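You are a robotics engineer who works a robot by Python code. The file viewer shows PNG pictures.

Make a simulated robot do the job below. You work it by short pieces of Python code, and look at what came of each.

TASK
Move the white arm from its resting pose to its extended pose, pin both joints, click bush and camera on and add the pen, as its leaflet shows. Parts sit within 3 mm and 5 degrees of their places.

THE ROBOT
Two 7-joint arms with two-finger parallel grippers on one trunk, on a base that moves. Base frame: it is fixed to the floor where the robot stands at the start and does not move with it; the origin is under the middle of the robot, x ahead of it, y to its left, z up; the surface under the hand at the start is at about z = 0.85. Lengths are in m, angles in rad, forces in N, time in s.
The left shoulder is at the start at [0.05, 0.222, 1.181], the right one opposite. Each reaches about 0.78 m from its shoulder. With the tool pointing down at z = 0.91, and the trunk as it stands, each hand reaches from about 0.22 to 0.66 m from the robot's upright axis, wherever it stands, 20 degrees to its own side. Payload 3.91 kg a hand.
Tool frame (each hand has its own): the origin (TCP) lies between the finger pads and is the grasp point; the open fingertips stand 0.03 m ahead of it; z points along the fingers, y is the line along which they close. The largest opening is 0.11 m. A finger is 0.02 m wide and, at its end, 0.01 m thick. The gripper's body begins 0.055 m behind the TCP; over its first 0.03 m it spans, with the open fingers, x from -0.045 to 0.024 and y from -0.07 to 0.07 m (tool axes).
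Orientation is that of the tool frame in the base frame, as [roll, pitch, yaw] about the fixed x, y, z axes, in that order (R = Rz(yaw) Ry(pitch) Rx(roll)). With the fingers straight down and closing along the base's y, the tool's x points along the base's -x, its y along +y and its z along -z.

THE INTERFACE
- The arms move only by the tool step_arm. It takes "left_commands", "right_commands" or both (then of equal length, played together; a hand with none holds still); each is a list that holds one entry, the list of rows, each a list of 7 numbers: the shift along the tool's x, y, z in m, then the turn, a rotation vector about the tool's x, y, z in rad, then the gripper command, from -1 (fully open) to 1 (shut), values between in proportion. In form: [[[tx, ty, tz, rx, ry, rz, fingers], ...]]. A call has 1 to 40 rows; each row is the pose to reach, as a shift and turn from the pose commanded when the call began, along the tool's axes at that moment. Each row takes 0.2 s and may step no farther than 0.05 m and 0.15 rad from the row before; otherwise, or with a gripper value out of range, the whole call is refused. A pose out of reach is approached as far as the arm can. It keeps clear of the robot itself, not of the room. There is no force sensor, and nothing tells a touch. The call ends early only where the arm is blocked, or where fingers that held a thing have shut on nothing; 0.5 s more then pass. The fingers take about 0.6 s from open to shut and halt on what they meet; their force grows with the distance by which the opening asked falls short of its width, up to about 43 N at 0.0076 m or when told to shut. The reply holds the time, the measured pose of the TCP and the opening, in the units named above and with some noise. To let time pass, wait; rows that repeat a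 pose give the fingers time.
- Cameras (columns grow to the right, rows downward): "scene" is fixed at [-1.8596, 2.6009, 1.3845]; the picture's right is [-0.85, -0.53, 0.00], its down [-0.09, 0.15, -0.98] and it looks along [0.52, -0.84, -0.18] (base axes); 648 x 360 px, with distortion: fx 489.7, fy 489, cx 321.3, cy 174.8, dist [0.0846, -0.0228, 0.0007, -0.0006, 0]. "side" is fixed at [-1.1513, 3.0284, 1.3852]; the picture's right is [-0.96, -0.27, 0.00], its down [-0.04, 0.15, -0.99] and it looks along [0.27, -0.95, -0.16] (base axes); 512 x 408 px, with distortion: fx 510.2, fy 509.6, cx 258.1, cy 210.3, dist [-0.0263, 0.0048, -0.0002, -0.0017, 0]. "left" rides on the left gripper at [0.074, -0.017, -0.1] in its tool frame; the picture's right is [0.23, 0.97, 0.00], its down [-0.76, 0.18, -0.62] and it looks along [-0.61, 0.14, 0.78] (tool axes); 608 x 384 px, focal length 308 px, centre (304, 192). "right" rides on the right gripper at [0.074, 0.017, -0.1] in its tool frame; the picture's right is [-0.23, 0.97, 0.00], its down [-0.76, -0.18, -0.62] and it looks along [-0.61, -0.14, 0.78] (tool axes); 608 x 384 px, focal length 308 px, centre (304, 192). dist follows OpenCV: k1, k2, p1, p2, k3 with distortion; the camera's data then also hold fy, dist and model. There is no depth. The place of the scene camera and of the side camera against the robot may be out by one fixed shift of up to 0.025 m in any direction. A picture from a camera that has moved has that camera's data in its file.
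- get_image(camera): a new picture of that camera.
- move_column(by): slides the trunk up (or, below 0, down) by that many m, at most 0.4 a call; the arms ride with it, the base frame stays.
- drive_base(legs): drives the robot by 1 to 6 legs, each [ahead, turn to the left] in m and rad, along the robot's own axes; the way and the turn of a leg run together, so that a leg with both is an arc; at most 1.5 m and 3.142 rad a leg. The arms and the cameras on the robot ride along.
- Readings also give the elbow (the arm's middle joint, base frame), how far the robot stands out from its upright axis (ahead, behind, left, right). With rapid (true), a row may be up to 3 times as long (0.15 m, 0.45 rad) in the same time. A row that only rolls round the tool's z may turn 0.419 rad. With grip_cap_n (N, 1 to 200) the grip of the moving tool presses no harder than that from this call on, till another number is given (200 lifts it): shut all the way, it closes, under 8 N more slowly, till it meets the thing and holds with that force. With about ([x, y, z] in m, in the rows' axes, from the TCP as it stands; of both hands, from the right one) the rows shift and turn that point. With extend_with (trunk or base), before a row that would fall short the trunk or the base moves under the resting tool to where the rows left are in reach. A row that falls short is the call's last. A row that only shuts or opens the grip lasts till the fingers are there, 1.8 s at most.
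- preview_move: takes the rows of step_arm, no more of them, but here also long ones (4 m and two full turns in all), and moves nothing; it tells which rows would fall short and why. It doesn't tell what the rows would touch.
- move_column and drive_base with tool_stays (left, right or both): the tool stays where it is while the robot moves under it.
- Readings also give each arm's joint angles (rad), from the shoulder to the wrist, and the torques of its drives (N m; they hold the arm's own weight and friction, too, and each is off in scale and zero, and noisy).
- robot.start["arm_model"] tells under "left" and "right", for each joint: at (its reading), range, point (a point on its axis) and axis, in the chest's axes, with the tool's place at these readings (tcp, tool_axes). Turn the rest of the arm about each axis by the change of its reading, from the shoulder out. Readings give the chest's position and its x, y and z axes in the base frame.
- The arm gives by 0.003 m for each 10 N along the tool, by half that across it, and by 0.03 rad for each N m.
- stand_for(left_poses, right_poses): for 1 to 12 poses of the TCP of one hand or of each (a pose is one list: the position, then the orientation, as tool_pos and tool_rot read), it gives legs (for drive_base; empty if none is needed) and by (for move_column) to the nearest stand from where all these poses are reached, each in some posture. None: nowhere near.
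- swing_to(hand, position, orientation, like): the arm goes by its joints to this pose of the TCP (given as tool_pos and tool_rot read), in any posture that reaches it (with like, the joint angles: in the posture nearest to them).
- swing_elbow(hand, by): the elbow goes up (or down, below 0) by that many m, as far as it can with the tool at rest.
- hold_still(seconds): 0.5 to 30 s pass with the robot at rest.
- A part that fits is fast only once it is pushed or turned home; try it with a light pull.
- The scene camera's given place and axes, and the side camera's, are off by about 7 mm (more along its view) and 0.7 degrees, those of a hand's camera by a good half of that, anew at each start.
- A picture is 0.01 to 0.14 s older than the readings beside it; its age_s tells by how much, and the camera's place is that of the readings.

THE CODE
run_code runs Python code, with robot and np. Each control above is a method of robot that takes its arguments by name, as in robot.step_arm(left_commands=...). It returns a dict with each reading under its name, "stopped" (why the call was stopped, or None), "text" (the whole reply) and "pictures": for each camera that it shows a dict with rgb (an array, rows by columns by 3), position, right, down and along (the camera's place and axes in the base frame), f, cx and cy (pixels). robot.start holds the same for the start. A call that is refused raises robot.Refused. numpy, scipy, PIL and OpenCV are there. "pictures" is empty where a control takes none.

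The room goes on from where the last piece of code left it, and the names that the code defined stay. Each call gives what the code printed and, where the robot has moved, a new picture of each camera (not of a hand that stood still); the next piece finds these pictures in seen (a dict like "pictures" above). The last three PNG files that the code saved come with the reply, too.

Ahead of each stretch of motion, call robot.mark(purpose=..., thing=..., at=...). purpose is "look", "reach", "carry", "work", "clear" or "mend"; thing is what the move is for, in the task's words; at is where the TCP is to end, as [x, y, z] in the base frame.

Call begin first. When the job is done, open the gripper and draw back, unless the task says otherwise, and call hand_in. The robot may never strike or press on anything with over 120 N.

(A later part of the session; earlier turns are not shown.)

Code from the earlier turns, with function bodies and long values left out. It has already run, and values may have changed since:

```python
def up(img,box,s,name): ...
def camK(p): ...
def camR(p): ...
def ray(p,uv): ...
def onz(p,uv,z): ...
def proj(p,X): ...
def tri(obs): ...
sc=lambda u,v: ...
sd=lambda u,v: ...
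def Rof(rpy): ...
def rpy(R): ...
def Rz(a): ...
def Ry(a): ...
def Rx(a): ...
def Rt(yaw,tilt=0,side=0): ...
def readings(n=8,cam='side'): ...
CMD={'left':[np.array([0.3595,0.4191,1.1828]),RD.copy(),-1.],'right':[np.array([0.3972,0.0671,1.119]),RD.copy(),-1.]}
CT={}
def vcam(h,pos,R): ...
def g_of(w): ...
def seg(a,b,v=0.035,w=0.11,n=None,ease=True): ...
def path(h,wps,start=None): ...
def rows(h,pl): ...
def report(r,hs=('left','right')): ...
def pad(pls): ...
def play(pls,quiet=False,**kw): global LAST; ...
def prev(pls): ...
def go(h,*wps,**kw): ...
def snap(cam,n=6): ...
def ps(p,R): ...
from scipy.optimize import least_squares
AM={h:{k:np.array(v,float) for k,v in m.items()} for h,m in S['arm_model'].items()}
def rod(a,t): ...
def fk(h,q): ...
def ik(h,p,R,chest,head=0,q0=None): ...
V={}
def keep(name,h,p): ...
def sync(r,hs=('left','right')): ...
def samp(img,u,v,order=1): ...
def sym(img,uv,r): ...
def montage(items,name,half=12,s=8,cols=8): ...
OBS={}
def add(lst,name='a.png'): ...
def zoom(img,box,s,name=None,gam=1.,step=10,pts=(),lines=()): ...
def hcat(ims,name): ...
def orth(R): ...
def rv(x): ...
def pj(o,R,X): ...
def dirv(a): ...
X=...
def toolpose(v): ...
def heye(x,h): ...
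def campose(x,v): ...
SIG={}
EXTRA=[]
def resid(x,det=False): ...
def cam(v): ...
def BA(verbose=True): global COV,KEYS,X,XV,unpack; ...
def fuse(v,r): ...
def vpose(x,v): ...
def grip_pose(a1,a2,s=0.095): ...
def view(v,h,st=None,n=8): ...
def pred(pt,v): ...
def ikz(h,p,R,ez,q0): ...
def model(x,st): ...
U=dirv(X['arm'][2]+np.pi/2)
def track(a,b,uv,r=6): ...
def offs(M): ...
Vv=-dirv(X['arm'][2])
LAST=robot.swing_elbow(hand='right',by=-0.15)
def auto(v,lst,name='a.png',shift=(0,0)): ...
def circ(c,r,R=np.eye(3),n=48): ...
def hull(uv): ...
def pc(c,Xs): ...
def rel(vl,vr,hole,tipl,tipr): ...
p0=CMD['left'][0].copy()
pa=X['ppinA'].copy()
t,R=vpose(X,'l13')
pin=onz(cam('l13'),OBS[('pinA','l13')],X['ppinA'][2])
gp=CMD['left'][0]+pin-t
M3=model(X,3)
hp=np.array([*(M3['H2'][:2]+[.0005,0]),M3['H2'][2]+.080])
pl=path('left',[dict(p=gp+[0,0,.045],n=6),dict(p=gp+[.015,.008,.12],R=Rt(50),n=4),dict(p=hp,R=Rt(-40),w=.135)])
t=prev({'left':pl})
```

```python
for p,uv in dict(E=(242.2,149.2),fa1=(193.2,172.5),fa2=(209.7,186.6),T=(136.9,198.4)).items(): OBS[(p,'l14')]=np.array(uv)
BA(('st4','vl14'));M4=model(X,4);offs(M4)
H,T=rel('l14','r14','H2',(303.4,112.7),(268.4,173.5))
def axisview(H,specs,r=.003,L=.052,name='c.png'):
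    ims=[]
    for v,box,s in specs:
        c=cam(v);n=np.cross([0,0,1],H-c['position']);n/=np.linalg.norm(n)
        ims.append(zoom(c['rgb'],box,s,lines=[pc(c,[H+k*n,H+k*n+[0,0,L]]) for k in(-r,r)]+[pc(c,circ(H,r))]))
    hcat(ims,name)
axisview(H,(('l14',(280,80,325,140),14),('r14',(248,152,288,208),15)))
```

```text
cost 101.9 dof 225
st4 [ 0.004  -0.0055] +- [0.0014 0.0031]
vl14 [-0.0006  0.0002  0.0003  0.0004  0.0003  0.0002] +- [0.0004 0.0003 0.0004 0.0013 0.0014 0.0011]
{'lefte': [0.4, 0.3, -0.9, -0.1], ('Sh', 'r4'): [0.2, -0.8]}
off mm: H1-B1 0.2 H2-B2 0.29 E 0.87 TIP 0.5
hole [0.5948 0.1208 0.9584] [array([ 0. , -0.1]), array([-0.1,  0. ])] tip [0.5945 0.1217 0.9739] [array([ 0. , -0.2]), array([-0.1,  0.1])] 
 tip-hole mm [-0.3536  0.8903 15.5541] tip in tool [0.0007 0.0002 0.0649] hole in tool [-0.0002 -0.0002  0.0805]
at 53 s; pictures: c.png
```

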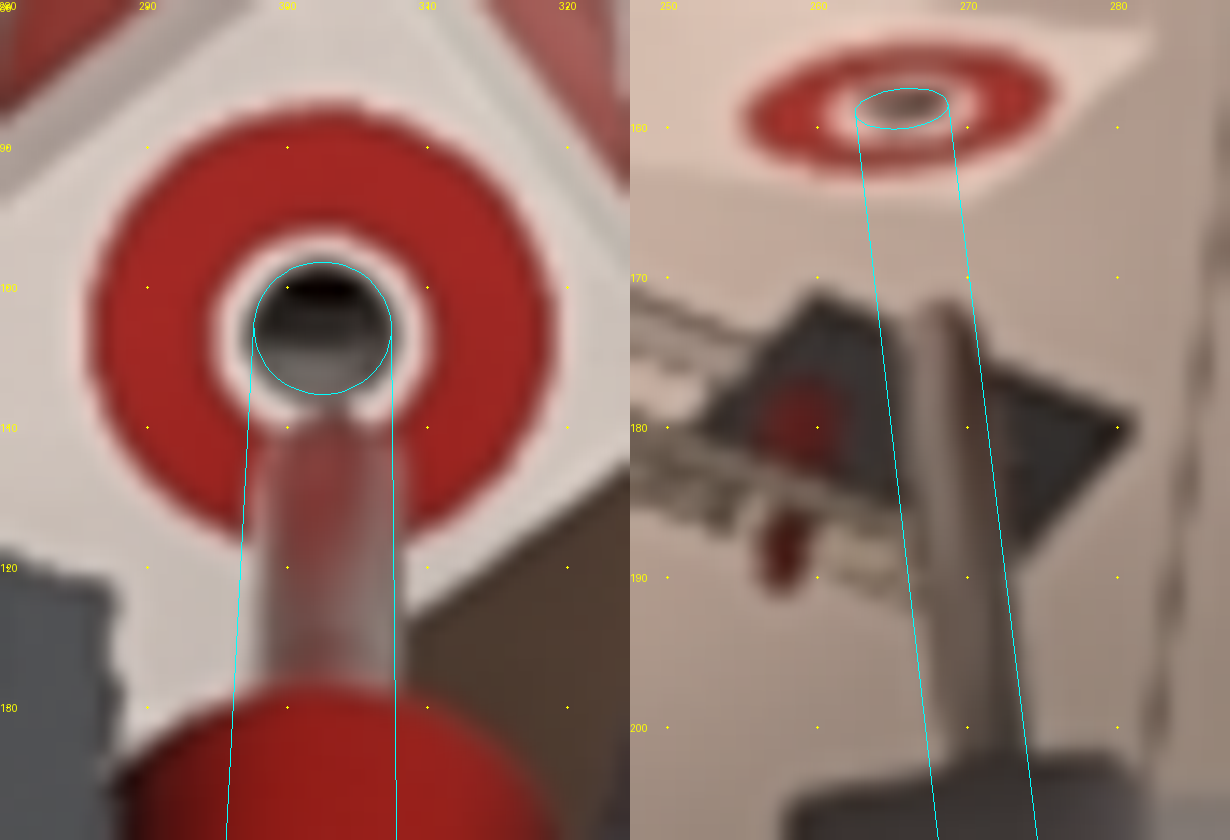

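```python
p=CMD['left'][0]+[.00035,-.0007,-.010]
robot.mark(purpose='work',thing='pin into elbow joint',at=[*p[:2].tolist(),0.9925])
go('left',dict(p=p,n=3,ease=False),dict(p=p-[0,0,.009],n=4,ease=False))
view('l15','left');d=track(V['l14']['rgb'],V['l15']['rgb'],(302,160),15);print(d)
if LAST['left_tool_pos'][2]-CMD['left'][0][2]<.002 and not LAST['stopped'] and np.abs(d).max()<1:
    go('left',dict(p=[*p[:2],1.005],n=5))
view('l15','left');view('r15','right')
print('head shift',track(V['l14']['rgb'],V['l15']['rgb'],(302,160),15))
hcat([zoom(V['l15']['rgb'],(260,50,350,190),7,gam=.8),zoom(V['r15']['rgb'],(220,130,320,230),10,gam=.8)],'a.png')
```

```text
left pos [0.5952, 0.1203, 1.0194] err mm [ 0.   0.4 -0.2] rot err deg [ 0.11 -0.1   0.26] w 0.0162
   q [1.491, 0.538, -1.361, 1.634, 1.511, -1.745, 0.386] tq [12.59, 0.64, 5.26, 0.06, 0.09, 0.09, -0.04] elbow [0.4452, 0.3593, 1.1613]
  stopped: None t 55.0 chest [0.1298, 0.0018, 1.1797]
l15 fuse (array([-1.5, -0.2,  1.5]), array([-0.6,  2.9,  0.3])) [0.5944 0.1202 1.0201]
[-0.0795  0.0528]
left pos [0.5959, 0.1196, 1.0043] err mm [ 0.7 -0.3 -0.7] rot err deg [ 0.11 -0.1   0.26] w 0.0162
   q [1.463, 0.541, -1.374, 1.635, 1.487, -1.721, 0.382] tq [12.64, 1.04, 5.35, 0.63, 0.01, 0.16, -0.07] elbow [0.443, 0.3607, 1.156]
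  stopped: None t 56.5 chest [0.1298, 0.0017, 1.1797]
l15 fuse (array([-1.6,  1. ,  2.3]), array([0.5, 3.3, 1.2])) [0.5951 0.1201 1.0055]
r15 fuse (array([-0. , -0.2, -0.3]), array([-0.2, -0. , -0.1])) [0.4711 0.0321 1.0417]
head shift [-0.0554  0.0459]
at 56 s; pictures: scene, left, side, a.png
```

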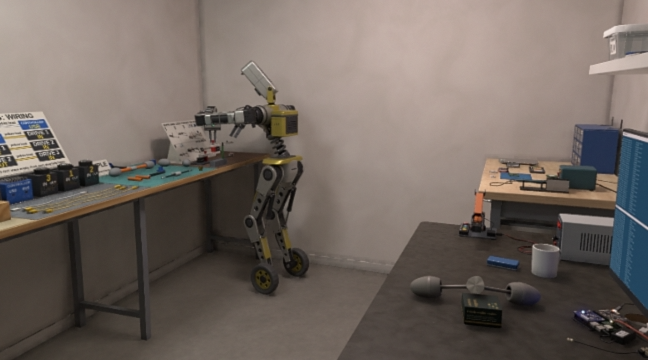

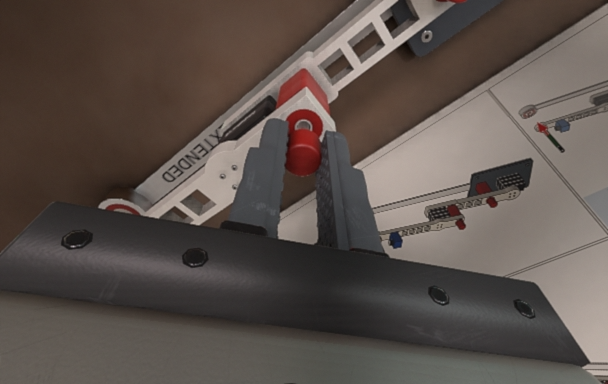

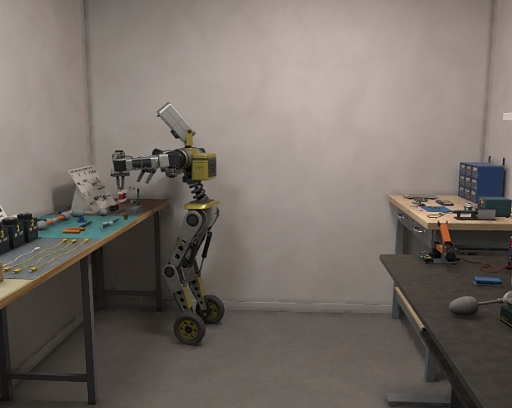

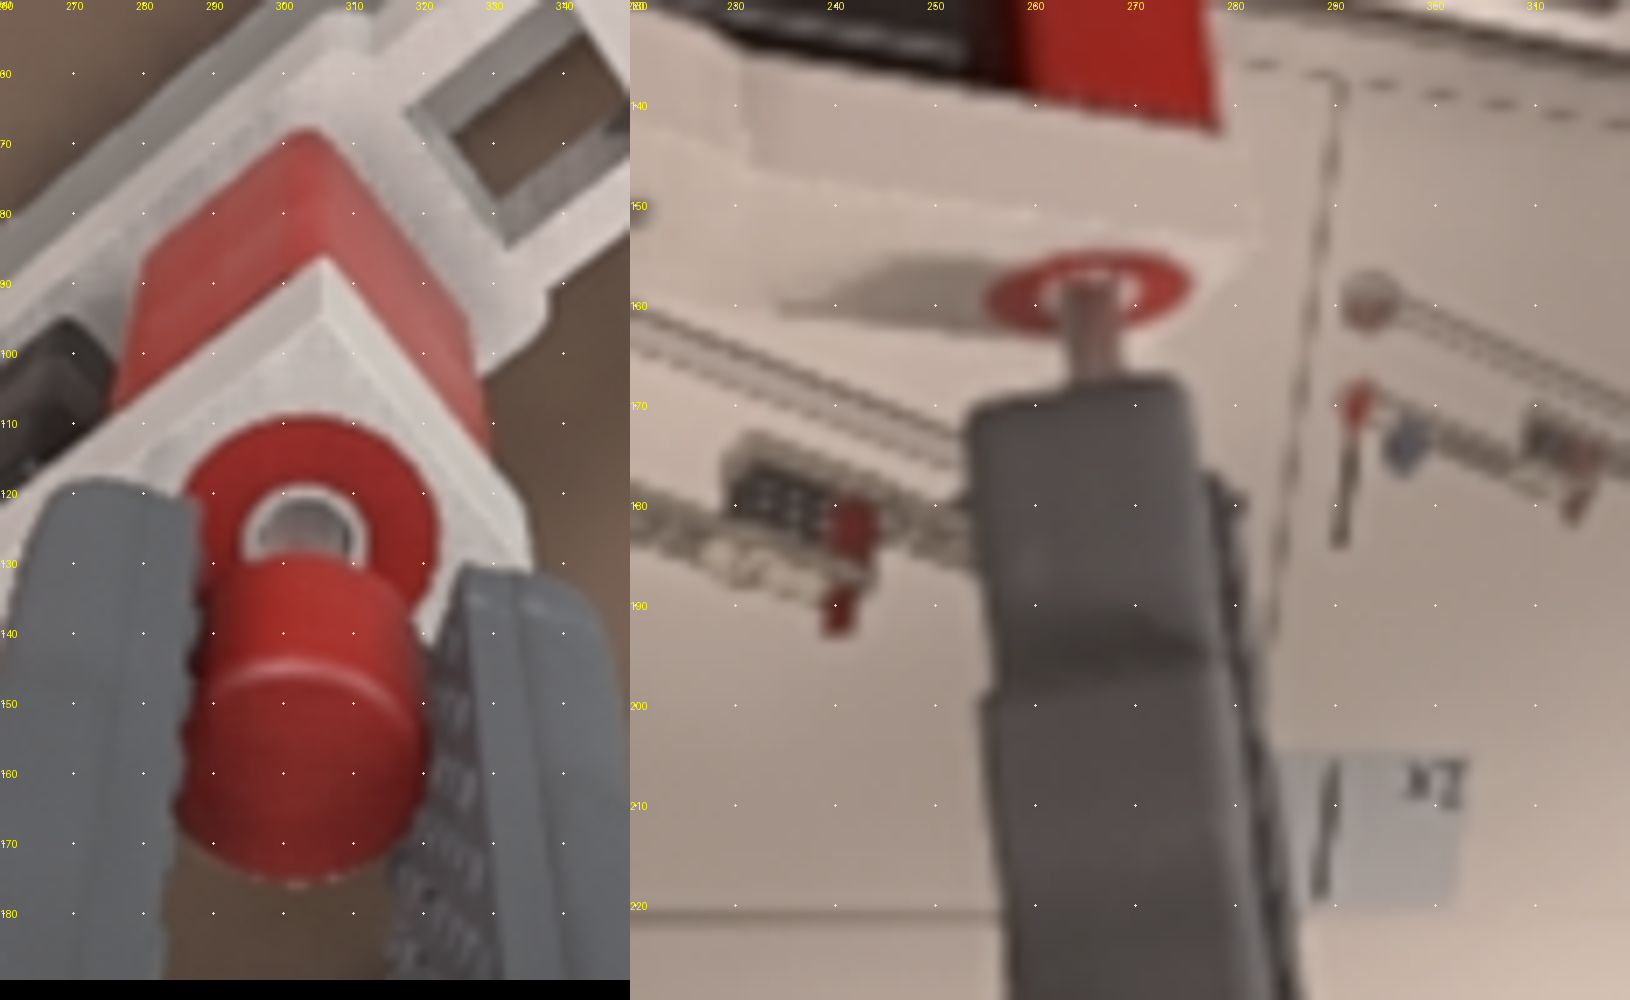

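```python
go('left',dict(p=[p[0],p[1]+.0002,.9893],n=7))
view('l16','left');print('head shift',track(V['l14']['rgb'],V['l16']['rgb'],(302,160),15))
TIP=M4['TIP'];ql=np.array(LAST['left_joint angles'])
print('tab',tri([(cam('r3'),(331,179.5)),(cam('l1'),(22,97.5)),(cam('r1'),(299.5,59.5))]))
print('bush',tri([(cam('l0'),(343,39.5)),(cam('r8'),(561,87.5))]))
print('cam',tri([(cam('l1'),(307,211)),(cam('r1'),(457,66.3)),(cam('l4'),(498,210))]))
for pp,yaw,tilt in((TIP+[0,0,.033],-60,0),(TIP+[0,0,.07],-60,0),(TIP+[0,0,.033],-60,10),(TIP+[0,0,.07],-60,10),(TIP+[0,0,.16],-60,0),(TIP+[0,0,.16],-60,15),(TIP+[0,0,.05],-60,15),
   ([.417,.212,1.0],-77,15),([.417,.212,1.0],-95,15),([.417,.212,1.05],-95,15),([.417,.212,1.0],-40,0),([.636,-.07,1.0],-77.8,22),([.755,.49,.89],12,22),([.755,.49,.89],12,28),([.755,.49,1.0],12,22),([.358,.468,.895],-60,10)):
    q,e=ik('left',pp,Rt(yaw,tilt),np.array(LAST['chest position']),0,ql);print(np.round(pp,3),yaw,tilt,np.round(q,2),round(e,4),np.round(fk('left',q)[2][3]+LAST['chest position'],2))
```

```text
left pos [0.5969, 0.1197, 0.9923] err mm [ 1.7 -0.4  3. ] rot err deg [ 0.12 -0.18  0.26] w 0.0162
   q [1.438, 0.543, -1.382, 1.639, 1.463, -1.698, 0.382] tq [10.15, 0.18, 3.67, 0.64, 0.3, 0.31, 0.01] elbow [0.4429, 0.3605, 1.1516]
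  stopped: None t 58.2 chest [0.1294, 0.0018, 1.1798]
l16 fuse (array([-1.8, -0.2,  0.4]), array([0.5, 3. , 0.5])) [0.596  0.1196 0.9925]
head shift [-0.0741  0.0033]
tab (array([0.6056, 0.1427, 0.9702]), [array([0.4, 0.6]), array([ 0.1, -0.5]), array([-0.6,  0. ])])
bush (array([0.3607, 0.4678, 0.8713]), [array([ 0.1, -0.6]), array([-0.6,  0.4])])
cam (array([0.7656, 0.4918, 0.8816]), [array([-0. , -0.4]), array([-0. , -0.5]), array([0.4, 1. ])])
[ 0.645 -0.115  0.992] -60 0 [ 1.53 -0.37 -1.44  0.53  1.43 -1.61 -0.15] 0.0002 [0.45 0.1  1.17]
[ 0.645 -0.115  1.029] -60 0 [ 1.63 -0.37 -1.5   0.52  1.56 -1.64 -0.15] 0.0008 [0.45 0.1  1.2 ]
[ 0.645 -0.115  0.992] -60 10 [ 1.49 -0.17 -1.41  0.89  1.4  -1.48  0.  ] 0.0001 [0.47 0.15 1.16]
[ 0.645 -0.115  1.029] -60 10 [ 1.55 -0.18 -1.38  0.88  1.43 -1.54 -0.  ] 0.0001 [0.47 0.15 1.18]
[ 0.645 -0.115  1.119] -60 0 [ 1.84 -0.37 -1.56  0.48  1.76 -1.72 -0.18] 0.0088 [0.44 0.1  1.25]
[ 0.645 -0.115  1.119] -60 15 [ 1.7  -0.16 -1.28  0.89  1.5  -1.6   0.01] 0.0001 [0.47 0.16 1.22]
[ 0.645 -0.115  1.009] -60 15 [ 1.49 -0.1  -1.38  1.01  1.39 -1.43  0.05] 0.0 [0.47 0.17 1.16]
[0.417 0.212 1.   ] -77 15 [ 1.36  1.35 -1.33  2.48  1.63 -1.37 -0.23] 0.0 [0.26 0.51 1.17]
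[0.417 0.212 1.   ] -95 15 [ 1.34  1.32 -1.3   2.42  1.7  -1.42 -0.57] 0.0001 [0.27 0.51 1.16]
[0.417 0.212 1.05 ] -95 15 [ 1.41  1.29 -1.17  2.4   1.87 -1.55 -0.53] 0.0 [0.28 0.5  1.17]
[0.417 0.212 1.   ] -40 0 [ 1.4   1.12 -1.34  2.44  1.58 -1.68  0.61] 0.0 [0.32 0.48 1.16]
[ 0.636 -0.07   1.   ] -77.8 22 [ 1.4   0.13 -1.32  1.27  1.44 -1.36 -0.26] 0.0 [0.47 0.24 1.13]
[0.755 0.49  0.89 ] 12 22 [ 1.28  0.7  -1.33  0.52  1.41 -1.02  0.02] 0.0001 [0.41 0.4  1.12]
[0.755 0.49  0.89 ] 12 28 [ 1.23  0.81 -1.32  0.74  1.35 -0.91  0.15] 0.0 [0.39 0.43 1.11]
[0.755 0.49  1.   ] 12 22 [ 1.47  0.79 -1.33  0.69  1.36 -1.25  0.1 ] 0.0001 [0.4  0.42 1.16]
[0.358 0.468 0.895] -60 10 [ 1.36  1.99 -1.79  2.08  1.6  -1.07 -1.02] 0.0001 [0.08 0.5  1.2 ]
at 58 s; pictures: scene, left, side
```

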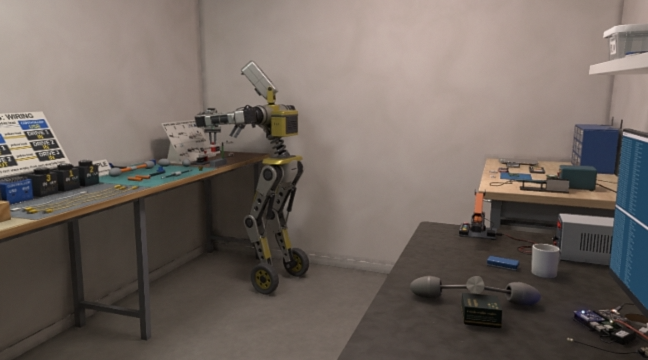

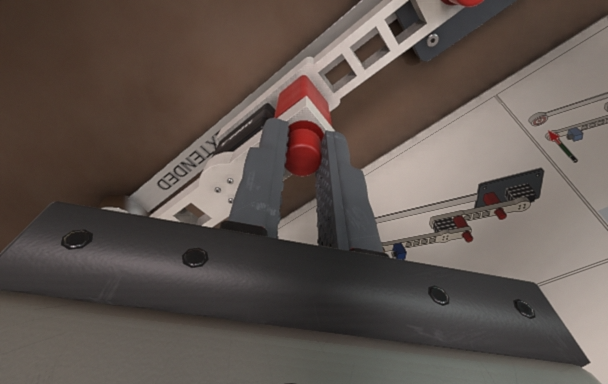

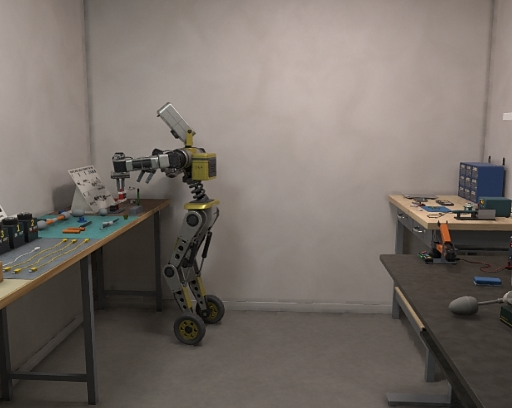

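```python
CH=np.array([.1303,.001,1.18])
def spheres(h,q,w=.11):
    t,R,pt=fk(h,q);t=t+CH;pt=pt+CH;L=[]
    for s in np.linspace(.3,1,5): L.append([*(pt[1]+(pt[3]-pt[1])*s),.06])
    for s in np.linspace(.2,1,6): L.append([*(pt[3]+(pt[5]-pt[3])*s),.05])
    loc=[([0,0,-.13],.045),([.085,.02*(1 if h=='right' else -1),-.115],.03)]+[([-.01,y,-.08],.04) for y in(-.04,0,.04)]+[([0,s*(w/2+.007),z],.015) for s in(-1,1) for z in(-.04,-.01,.02)]
    for c,r_ in loc: L.append([*(t+R@c),r_])
    return np.array(L)
def gap(A,B): return (np.linalg.norm(A[:,None,:3]-B[None,:,:3],axis=2)-A[:,None,3]-B[None,:,3]).min()
KIT=np.array([[*(M4['H2']+(TIP-M4['H2'])*s),.025] for s in np.linspace(0,1,10)]+[[.417,.212,z,.008] for z in(.95,.97,.99)])
BODY=np.array([[.13,y,.83,.11] for y in(-.1,0,.1)]+[[.13,0,1.0,.08],[.12,0,1.15,.13]]+[[.15,s*.18,.75,.08] for s in(-1,1)])
def env(A):
    u,v,z,r_=A[:,:3]@U,A[:,:3]@Vv,A[:,2],A[:,3]
    table=(np.hypot(np.maximum(.40-u,0),np.maximum(z-.852,0))-r_).min()
    s=np.clip((u-.708)*.5+(z-.855)*.866,0,.32);lf=(np.sqrt((u-.708-.5*s)**2+(z-.855-.866*s)**2+np.maximum(np.abs(v)-.215,0)**2)-r_).min()
    return dict(wall=(v-r_+.487).min(),table=table,leaf=lf,kit=gap(A,KIT),body=gap(A[2:],BODY))
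LS=np.vstack([spheres('left',ik('left',pp,Rt(y,t),CH,0,ql)[0],.05) for pp,y,t in((TIP+[0,0,.033],-60,6),(TIP+[0,0,.08],-60,6),(TIP+[0,0,.16],-60,15),([.636,-.07,1.0],-77.8,25),([.62,0,1.05],-60,15))])
qr=np.array(LAST['right_joint angles']);res=[]
import itertools,time
t0=time.time()
for az,dist,cz,dy,row in itertools.product((25,35,45,55),(.24,.28),(1.0,1.04,1.08),(0,13),(22,30)):
    C=np.array([*(TIP[:2]-dist*dirv(np.radians(az))[:2]),cz]);tilt=np.degrees(np.arctan2(dist,cz-.96))-row;R=Rt(az+dy,tilt);pp=C-R@CT['right'][0]
    q,e=ik('right',pp,R,CH,0,np.array([.4,.1,-.3,2.4,-2.5,1.3,-2.5]))
    if e>.001: continue
    A=spheres('right',q);E=env(A);E['left']=gap(A,LS);res.append((min(E.values()),az,dist,cz,dy,round(tilt),pp,q,E))
res.sort(key=lambda a:-a[0]);print(len(res),time.time()-t0)
for a in res[:10]: print(a[1:6],a[6],np.round(a[7],2),{k:round(float(v),3) for k,v in a[8].items()})
print('now',env(spheres('right',qr)))
```

```text
36 3.7560908794403076
(25, 0.24, 1.0, 0, 59) [ 0.5472 -0.1798  1.0109] [ 0.07  0.6  -0.12  2.46 -2.55  1.27 -2.92] {'wall': 0.003, 'table': 0.124, 'leaf': 0.238, 'kit': 0.075, 'body': 0.137, 'left': 0.049}
(25, 0.24, 1.0, 0, 51) [ 0.5474 -0.1797  0.9935] [ 0.16  0.62 -0.19  2.42 -2.53  1.41 -2.88] {'wall': -0.006, 'table': 0.114, 'leaf': 0.23, 'kit': 0.07, 'body': 0.145, 'left': 0.048}
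(25, 0.24, 1.04, 0, 50) [ 0.5473 -0.1797  1.0314] [ 0.31  0.61 -0.18  2.44 -2.44  1.57 -2.83] {'wall': -0.012, 'table': 0.151, 'leaf': 0.249, 'kit': 0.084, 'body': 0.156, 'left': 0.04}
(25, 0.24, 1.04, 0, 42) [ 0.5451 -0.1808  1.0143] [ 0.38  0.62 -0.24  2.39 -2.4   1.69 -2.81] {'wall': -0.015, 'table': 0.132, 'leaf': 0.243, 'kit': 0.08, 'body': 0.162, 'left': 0.045}
(25, 0.24, 1.08, 13, 33) [ 0.5303 -0.1583  1.0374] [ 0.59  0.58 -0.31  2.33 -2.16  1.88 -2.88] {'wall': -0.015, 'table': 0.139, 'leaf': 0.249, 'kit': 0.086, 'body': 0.179, 'left': 0.034}
(25, 0.24, 1.04, 13, 42) [ 0.5341 -0.1553  1.0143] [ 0.39  0.62 -0.26  2.38 -2.26  1.64 -2.96] {'wall': -0.015, 'table': 0.132, 'leaf': 0.233, 'kit': 0.07, 'body': 0.164, 'left': 0.039}
(25, 0.24, 1.08, 13, 41) [ 0.5341 -0.1553  1.054 ] [ 0.54  0.59 -0.24  2.38 -2.17  1.77 -2.9 ] {'wall': -0.016, 'table': 0.144, 'leaf': 0.252, 'kit': 0.09, 'body': 0.176, 'left': 0.019}
(25, 0.24, 1.08, 0, 33) [ 0.5407 -0.1828  1.0374] [ 0.58  0.59 -0.29  2.34 -2.28  1.92 -2.74] {'wall': -0.016, 'table': 0.141, 'leaf': 0.26, 'kit': 0.095, 'body': 0.179, 'left': 0.04}
(25, 0.24, 1.08, 0, 41) [ 0.5451 -0.1808  1.054 ] [ 0.53  0.6  -0.23  2.39 -2.31  1.82 -2.76] {'wall': -0.017, 'table': 0.146, 'leaf': 0.263, 'kit': 0.099, 'body': 0.176, 'left': 0.034}
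(25, 0.24, 1.04, 13, 50) [ 0.536  -0.1538  1.0314] [ 0.33  0.65 -0.2   2.42 -2.25  1.5  -2.97] {'wall': -0.021, 'table': 0.151, 'leaf': 0.238, 'kit': 0.075, 'body': 0.164, 'left': 0.027}
now {'wall': np.float64(0.02746618873329737), 'table': np.float64(0.1544631307304113), 'leaf': np.float64(0.2326036692853901), 'kit': np.float64(0.06929783562538444), 'body': np.float64(0.11898340398285792)}
at 58 s; pictures: none, as the robot has not moved
```

```python
lo,hi=AM['right']['range'][:,0]+.08,AM['right']['range'][:,1]-.08
def cost(q,det=False):
    t,R,_=fk('right',q);c=vcam('right',t+CH,R);A=spheres('right',q);E=env(A);E['left']=gap(A,LS)
    uv=pc(c,[TIP,TIP+[0,0,.03],M4['T'],TIP+Vv*.055]);d=np.linalg.norm(c['position']-TIP)
    if det: return t+CH,R,np.round(uv).tolist(),round(d,3),{k:round(float(v),3) for k,v in E.items()},c['position']
    return np.r_[[max(0,.055-v)*300 for v in E.values()],(uv[0]-[320,130])/[50,30],(d-.24)/.03,(c['position'][2]-1.03)/.03,(q-qr)*.2]
best=[]
for q0 in([.3,.4,-.1,2.35,-2.4,1.5,-2.8],[.6,.3,-.2,2.2,-2.2,1.8,-2.6],[.3,.3,.1,2.2,-2.0,1.3,-2.0]):
    s=least_squares(cost,np.clip(q0,lo+.01,hi-.01),bounds=(lo,hi));best.append((s.cost,s.x));o=cost(s.x,True);print(round(s.cost,2),np.round(s.x,2),o[0],o[2:])
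qo=min(best,key=lambda a:a[0])[1]
for s in np.linspace(0,1,7): print({k:round(float(v),3) for k,v in env(spheres('right',qr+(qo-qr)*s)).items()},fk('right',qr+(qo-qr)*s)[0]+CH)
```

```text
0.39 [ 0.13  0.37  0.05  2.38 -2.29  1.59 -2.87] [ 0.535  -0.1737  1.    ] ([[314.0, 145.0], [333.0, 176.0], [261.0, 60.0], [371.0, 112.0]], np.float64(0.255), {'wall': 0.055, 'table': 0.098, 'leaf': 0.239, 'kit': 0.088, 'body': 0.094, 'left': 0.054}, array([ 0.4164, -0.2097,  1.0188]))
0.4 [ 0.11  0.38  0.03  2.41 -2.35  1.58 -2.8 ] [ 0.5324 -0.1737  0.998 ] ([[323.0, 144.0], [343.0, 175.0], [269.0, 59.0], [380.0, 109.0]], np.float64(0.256), {'wall': 0.055, 'table': 0.095, 'leaf': 0.244, 'kit': 0.085, 'body': 0.093, 'left': 0.054}, array([ 0.4119, -0.2022,  1.0176]))
279.43 [ 0.3  0.3  0.1  2.2 -2.   1.3 -2. ] [ 0.5906 -0.148   1.093 ] ([[150.0, 159.0], [185.0, 157.0], [62.0, 165.0], [146.0, 82.0]], np.float64(0.25), {'wall': 0.056, 'table': 0.135, 'leaf': 0.213, 'kit': 0.051, 'body': 0.102, 'left': -0.022}, array([ 0.4734, -0.1713,  1.1307]))
{'wall': 0.027, 'table': 0.154, 'leaf': 0.233, 'kit': 0.069, 'body': 0.119} [0.4723 0.0308 1.0418]
{'wall': 0.03, 'table': 0.123, 'leaf': 0.231, 'kit': 0.069, 'body': 0.127} [0.482  0.0244 1.0553]
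{'wall': 0.034, 'table': 0.104, 'leaf': 0.225, 'kit': 0.065, 'body': 0.14} [0.4973 0.0055 1.062 ]
{'wall': 0.038, 'table': 0.101, 'leaf': 0.216, 'kit': 0.056, 'body': 0.155} [ 0.5145 -0.0251  1.0596]
{'wall': 0.043, 'table': 0.116, 'leaf': 0.208, 'kit': 0.046, 'body': 0.134} [ 0.5294 -0.0664  1.0475]
{'wall': 0.049, 'table': 0.125, 'leaf': 0.212, 'kit': 0.044, 'body': 0.111} [ 0.5374 -0.1166  1.0267]
{'wall': 0.055, 'table': 0.098, 'leaf': 0.239, 'kit': 0.088, 'body': 0.094} [ 0.535  -0.1737  1.    ]
at 58 s; pictures: none, as the robot has not moved
```

```python
p0=CMD['left'][0].copy();BU=np.array([.3607,.4678,.8713]);RB=Rt(-66,6)
ap=BU+[0,0,.028]-RB[:,2]*.03
pl=path('left',[dict(p=[*p0[:2],.9925],g=g_of(.014),n=1),dict(g=g_of(.036),n=2),dict(p=[*p0[:2],1.03],n=3),dict(p=[.40,.42,1.02],R=Rt(-60,4),g=g_of(.046),v=.04),dict(p=ap,R=RB,v=.025)])
t=prev({'left':pl});print(len(pl),t)
if t.startswith('every'):
    robot.mark(purpose='reach',thing='bush',at=ap.tolist())
    play({'left':pl})
    STN=5;X['st5']=X['st4'].copy()
    view('l17','left');view('r17','right')
    c=cam('l17');c2=cam('r17')
    hcat([zoom(c['rgb'],(260,80,345,160),9,gam=.8,lines=[pc(c,circ(BU,.013))]),zoom(V['r17']['rgb'],(240,135,290,190),13,gam=.8,lines=[pc(c2,circ(M4['H2']+[0,0,.018],.009))])],'a.png')
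    zoom(V['r17']['rgb'],(525,55,595,125),12,'b.png',gam=.7)
```

```text
24 every row is in reach
left pos [0.3586, 0.4708, 0.9304] err mm [-0.8  0.1  1.3] rot err deg [ 0.    0.1  -0.11] w 0.0451
   q [1.276, 1.998, -1.6, 2.117, 1.614, -1.203, -1.061] tq [1.06, 4.26, 4.79, 0.05, 0.11, 0.01, 0.01] elbow [0.0751, 0.5034, 1.2108]
  stopped: None t 64.0 chest [0.1298, 0.0017, 1.1805]
l17 fuse (array([-0.3, -0.5,  0.2]), array([0.6, 0.5, 2.8])) [0.3584 0.4705 0.9305]
r17 fuse (array([-0. , -0.2, -0.3]), array([-0.2, -0. , -0.2])) [0.4711 0.0321 1.0417]
at 64 s; pictures: scene, left, side, a.png, b.png
```

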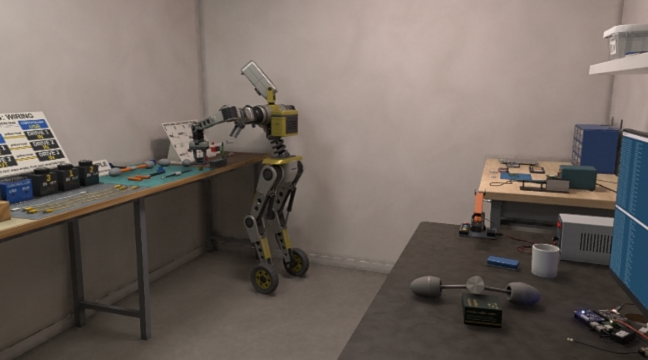

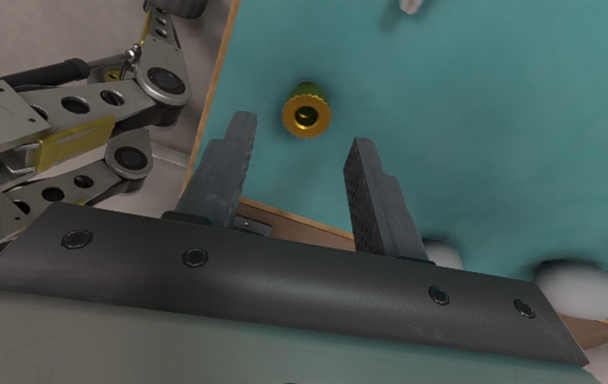

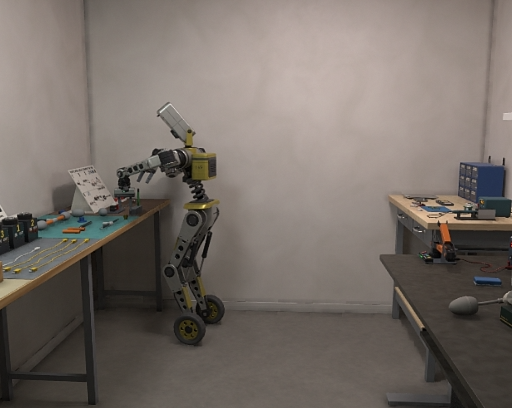

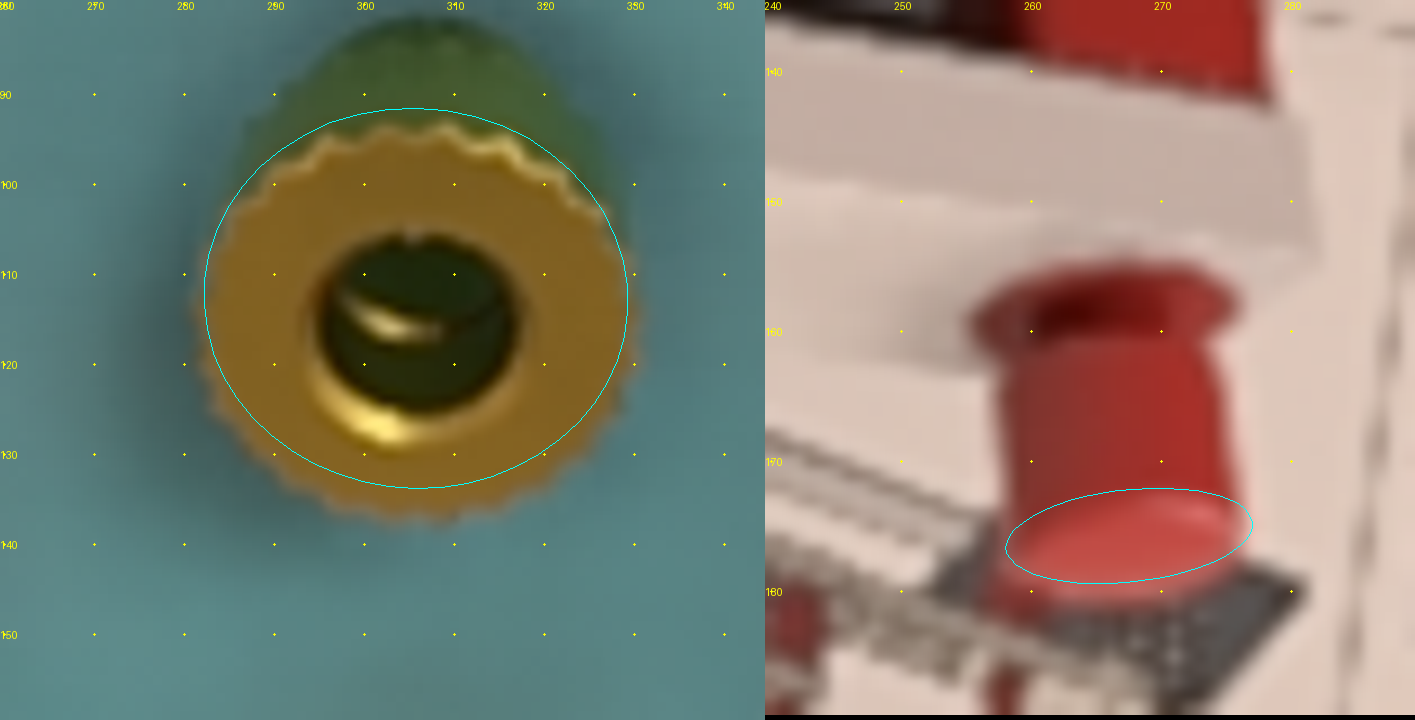

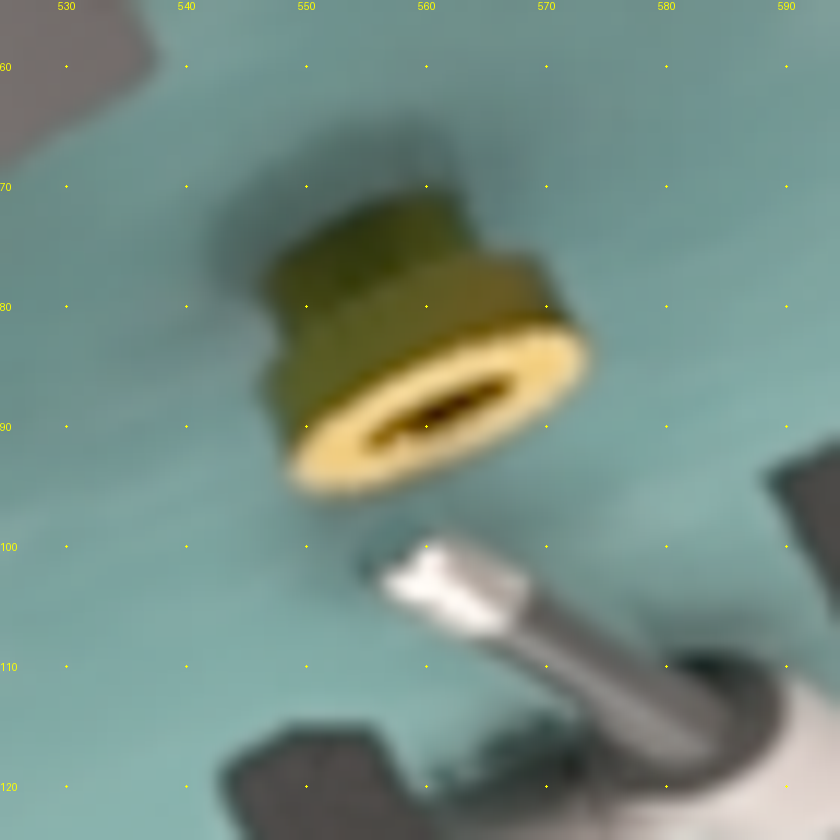

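```python
add([('bush','l17',(305.8,116.2),0),('bush','r17',(560.9,88.6),0),('bush','l0',(342.7,39.7),0)],'b.png');SIG[('bush','l0')]=.7
auto('r17',[('s1',3.5),('s4',3.5)],'c.png',shift=(.0,0.3))
OBS[('E','r17')]=OBS[('E','r8')]+track(V['r8']['rgb'],V['r17']['rgb'],(215,148),9)
OBS[('Sh','r17')]=OBS[('Sh','r8')]+track(V['r8']['rgb'],V['r17']['rgb'],(366,136),10)
EXTRA.append(lambda x:(x['st5']-x['st4'])/.004)
BA(('pbush','vl17','vr17','st5'));BU=X['pbush']
ims=[]
for v,box,s in(('l17',(265,70,345,150),9),('r17',(535,60,585,105),16)):
    c=cam(v);ims.append(zoom(c['rgb'],box,s,gam=.8,lines=[pc(c,circ(BU,.0135)),pc(c,circ(BU-[0,0,.009],.0135)),pc(c,circ(BU-[0,0,.021],.009))]))
hcat(ims,'a.png')
```

```text
cost 103.6 dof 236
st5 [ 0.005  -0.0057] +- [0.0031 0.0051]
vl17 [ 0.0003  0.0001  0.      0.     -0.0001  0.    ] +- [0.0005 0.0006 0.0007 0.0015 0.0015 0.0015]
pbush [0.3616 0.4673 0.8724] +- [0.0005 0.0006 0.0009]
vr17 [-0.0001 -0.0002 -0.0002  0.0002  0.0003  0.0003] +- [0.0005 0.0004 0.0005 0.0012 0.0014 0.0012]
{'lefte': [0.4, 0.2, -0.9, -0.1], ('Sh', 'r4'): [0.2, -0.8]}
at 64 s; pictures: b.png, c.png, a.png
```

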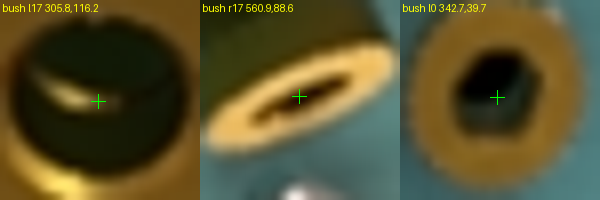

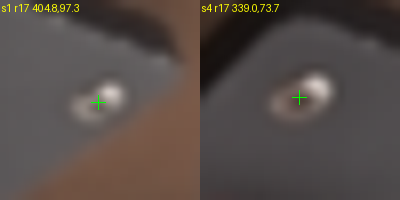

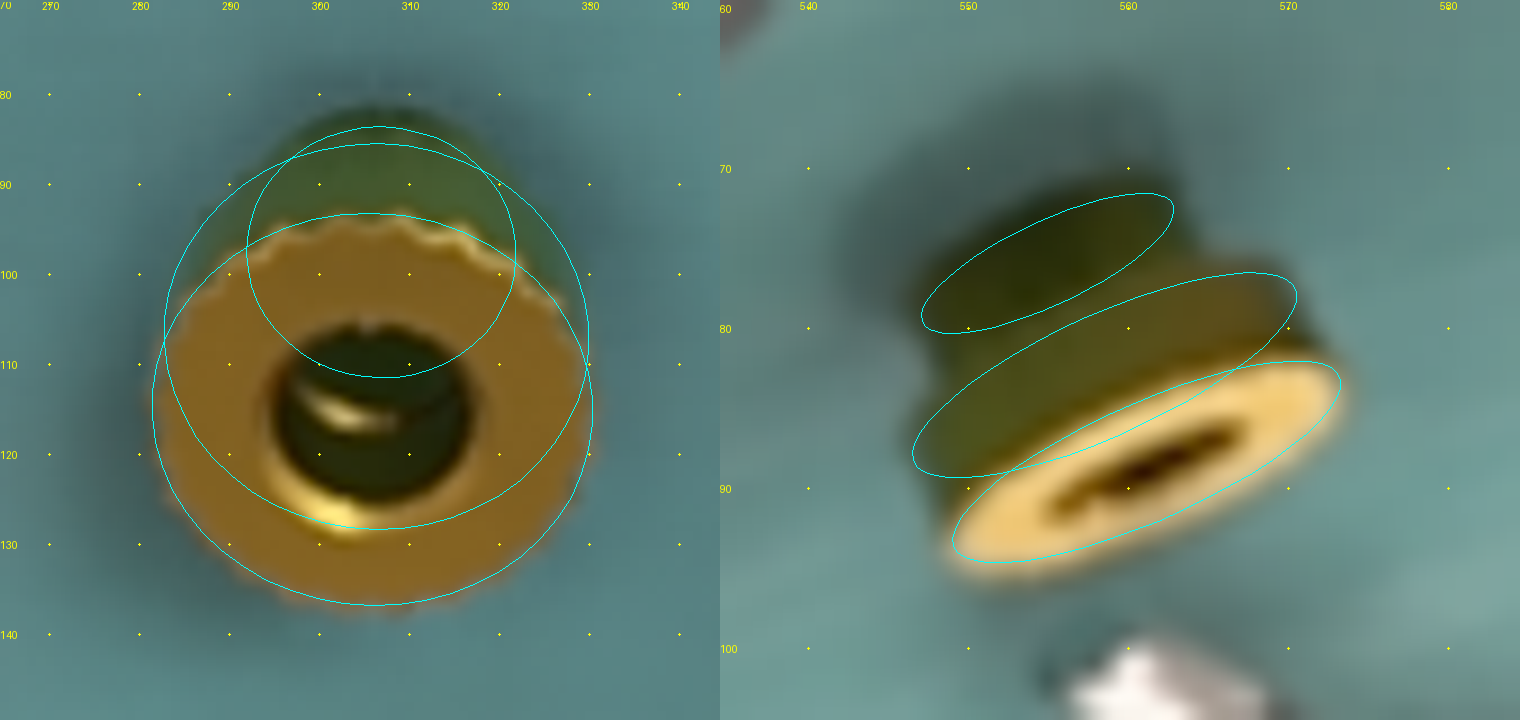

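```python
t,R=vpose(X,'l17')
gp=CMD['left'][0]+(BU-[0,0,.0073]-.0303*RB[:,2])-t
robot.mark(purpose='reach',thing='bush',at=gp.tolist())
go('left',dict(p=gp,g=g_of(.040),n=4),dict(g=g_of(.030),n=2),dict(g=1.,n=1))
view('l18','left')
op,oR=cost(qo,True)[:2]
robot.mark(purpose='clear',thing='right hand out of the way of the bush',at=op.tolist())
LAST=robot.swing_to(hand='right',position=[float(a) for a in op],orientation=[float(a) for a in rpy(oR)],like=[float(a) for a in qo])
CMD['right'][0]=op.copy();CMD['right'][1]=orth(oR);report(LAST);print(env(spheres('right',np.array(LAST['right_joint angles']))))
view('r18','right');c=cam('l18')
zoom(c['rgb'],(250,100,360,190),9,'a.png',gam=.8,lines=[pc(c,circ(BU,.0135))]);
zoom(V['r18']['rgb'],(220,30,430,190),7,'b.png',pts=[pred(p,'r18') for p in('T','TIP','fb1','fb2')]);
```

```text
left pos [0.3611, 0.4713, 0.8945] err mm [0.  1.1 0.7] rot err deg [-0.05  0.2  -0.12] w 0.0259
   q [1.23, 1.939, -1.689, 2.075, 1.562, -1.08, -1.047] tq [1.36, 3.94, 4.28, -0.01, 0.2, 0.03, -0.03] elbow [0.0943, 0.5061, 1.2066]
  stopped: None t 65.8 chest [0.1298, 0.0018, 1.1805]
l18 fuse (array([-0.8,  0.1,  0.9]), array([0.4, 0.6, 1.1])) [0.3607 0.4713 0.8949]
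left pos [0.3609, 0.4716, 0.8945] err mm [-0.2  1.4  0.7] rot err deg [-0.07  0.26 -0.01] w 0.0259
   q [1.272, 1.941, -1.719, 2.075, 1.555, -1.098, -1.049] tq [1.17, 3.29, 4.27, 0.49, 0.2, 0.18, -0.04] elbow [0.0902, 0.5068, 1.2007]
right pos [0.4924, 0.0035, 1.0382] err mm [-42.6 177.2  38.2] rot err deg [-13.09   0.82  29.52] w 0.1078
   q [0.927, 0.496, -0.902, 2.281, -2.105, 1.496, -2.487] tq [10.31, -0.34, 4.11, 1.25, -0.34, -0.65, -0.07] elbow [0.4045, -0.3483, 1.0289]
  stopped: stopped (right hand): the arm was blocked; the commanded pose is now the measured one t 67.2 chest [0.1295, 0.0019, 1.1803]
{'wall': np.float64(0.001062373804432304), 'table': np.float64(0.1333813531790572), 'leaf': np.float64(0.21914199809210588), 'kit': np.float64(0.05480216995008232), 'body': np.float64(0.13789848832605434)}
r18 fuse (array([ 0. ,  1.3, -1.4]), array([ 0.2, -2.5, -1.1])) [0.4924 0.0041 1.0375]
at 67 s; pictures: scene, right, left, side, a.png, b.png
```

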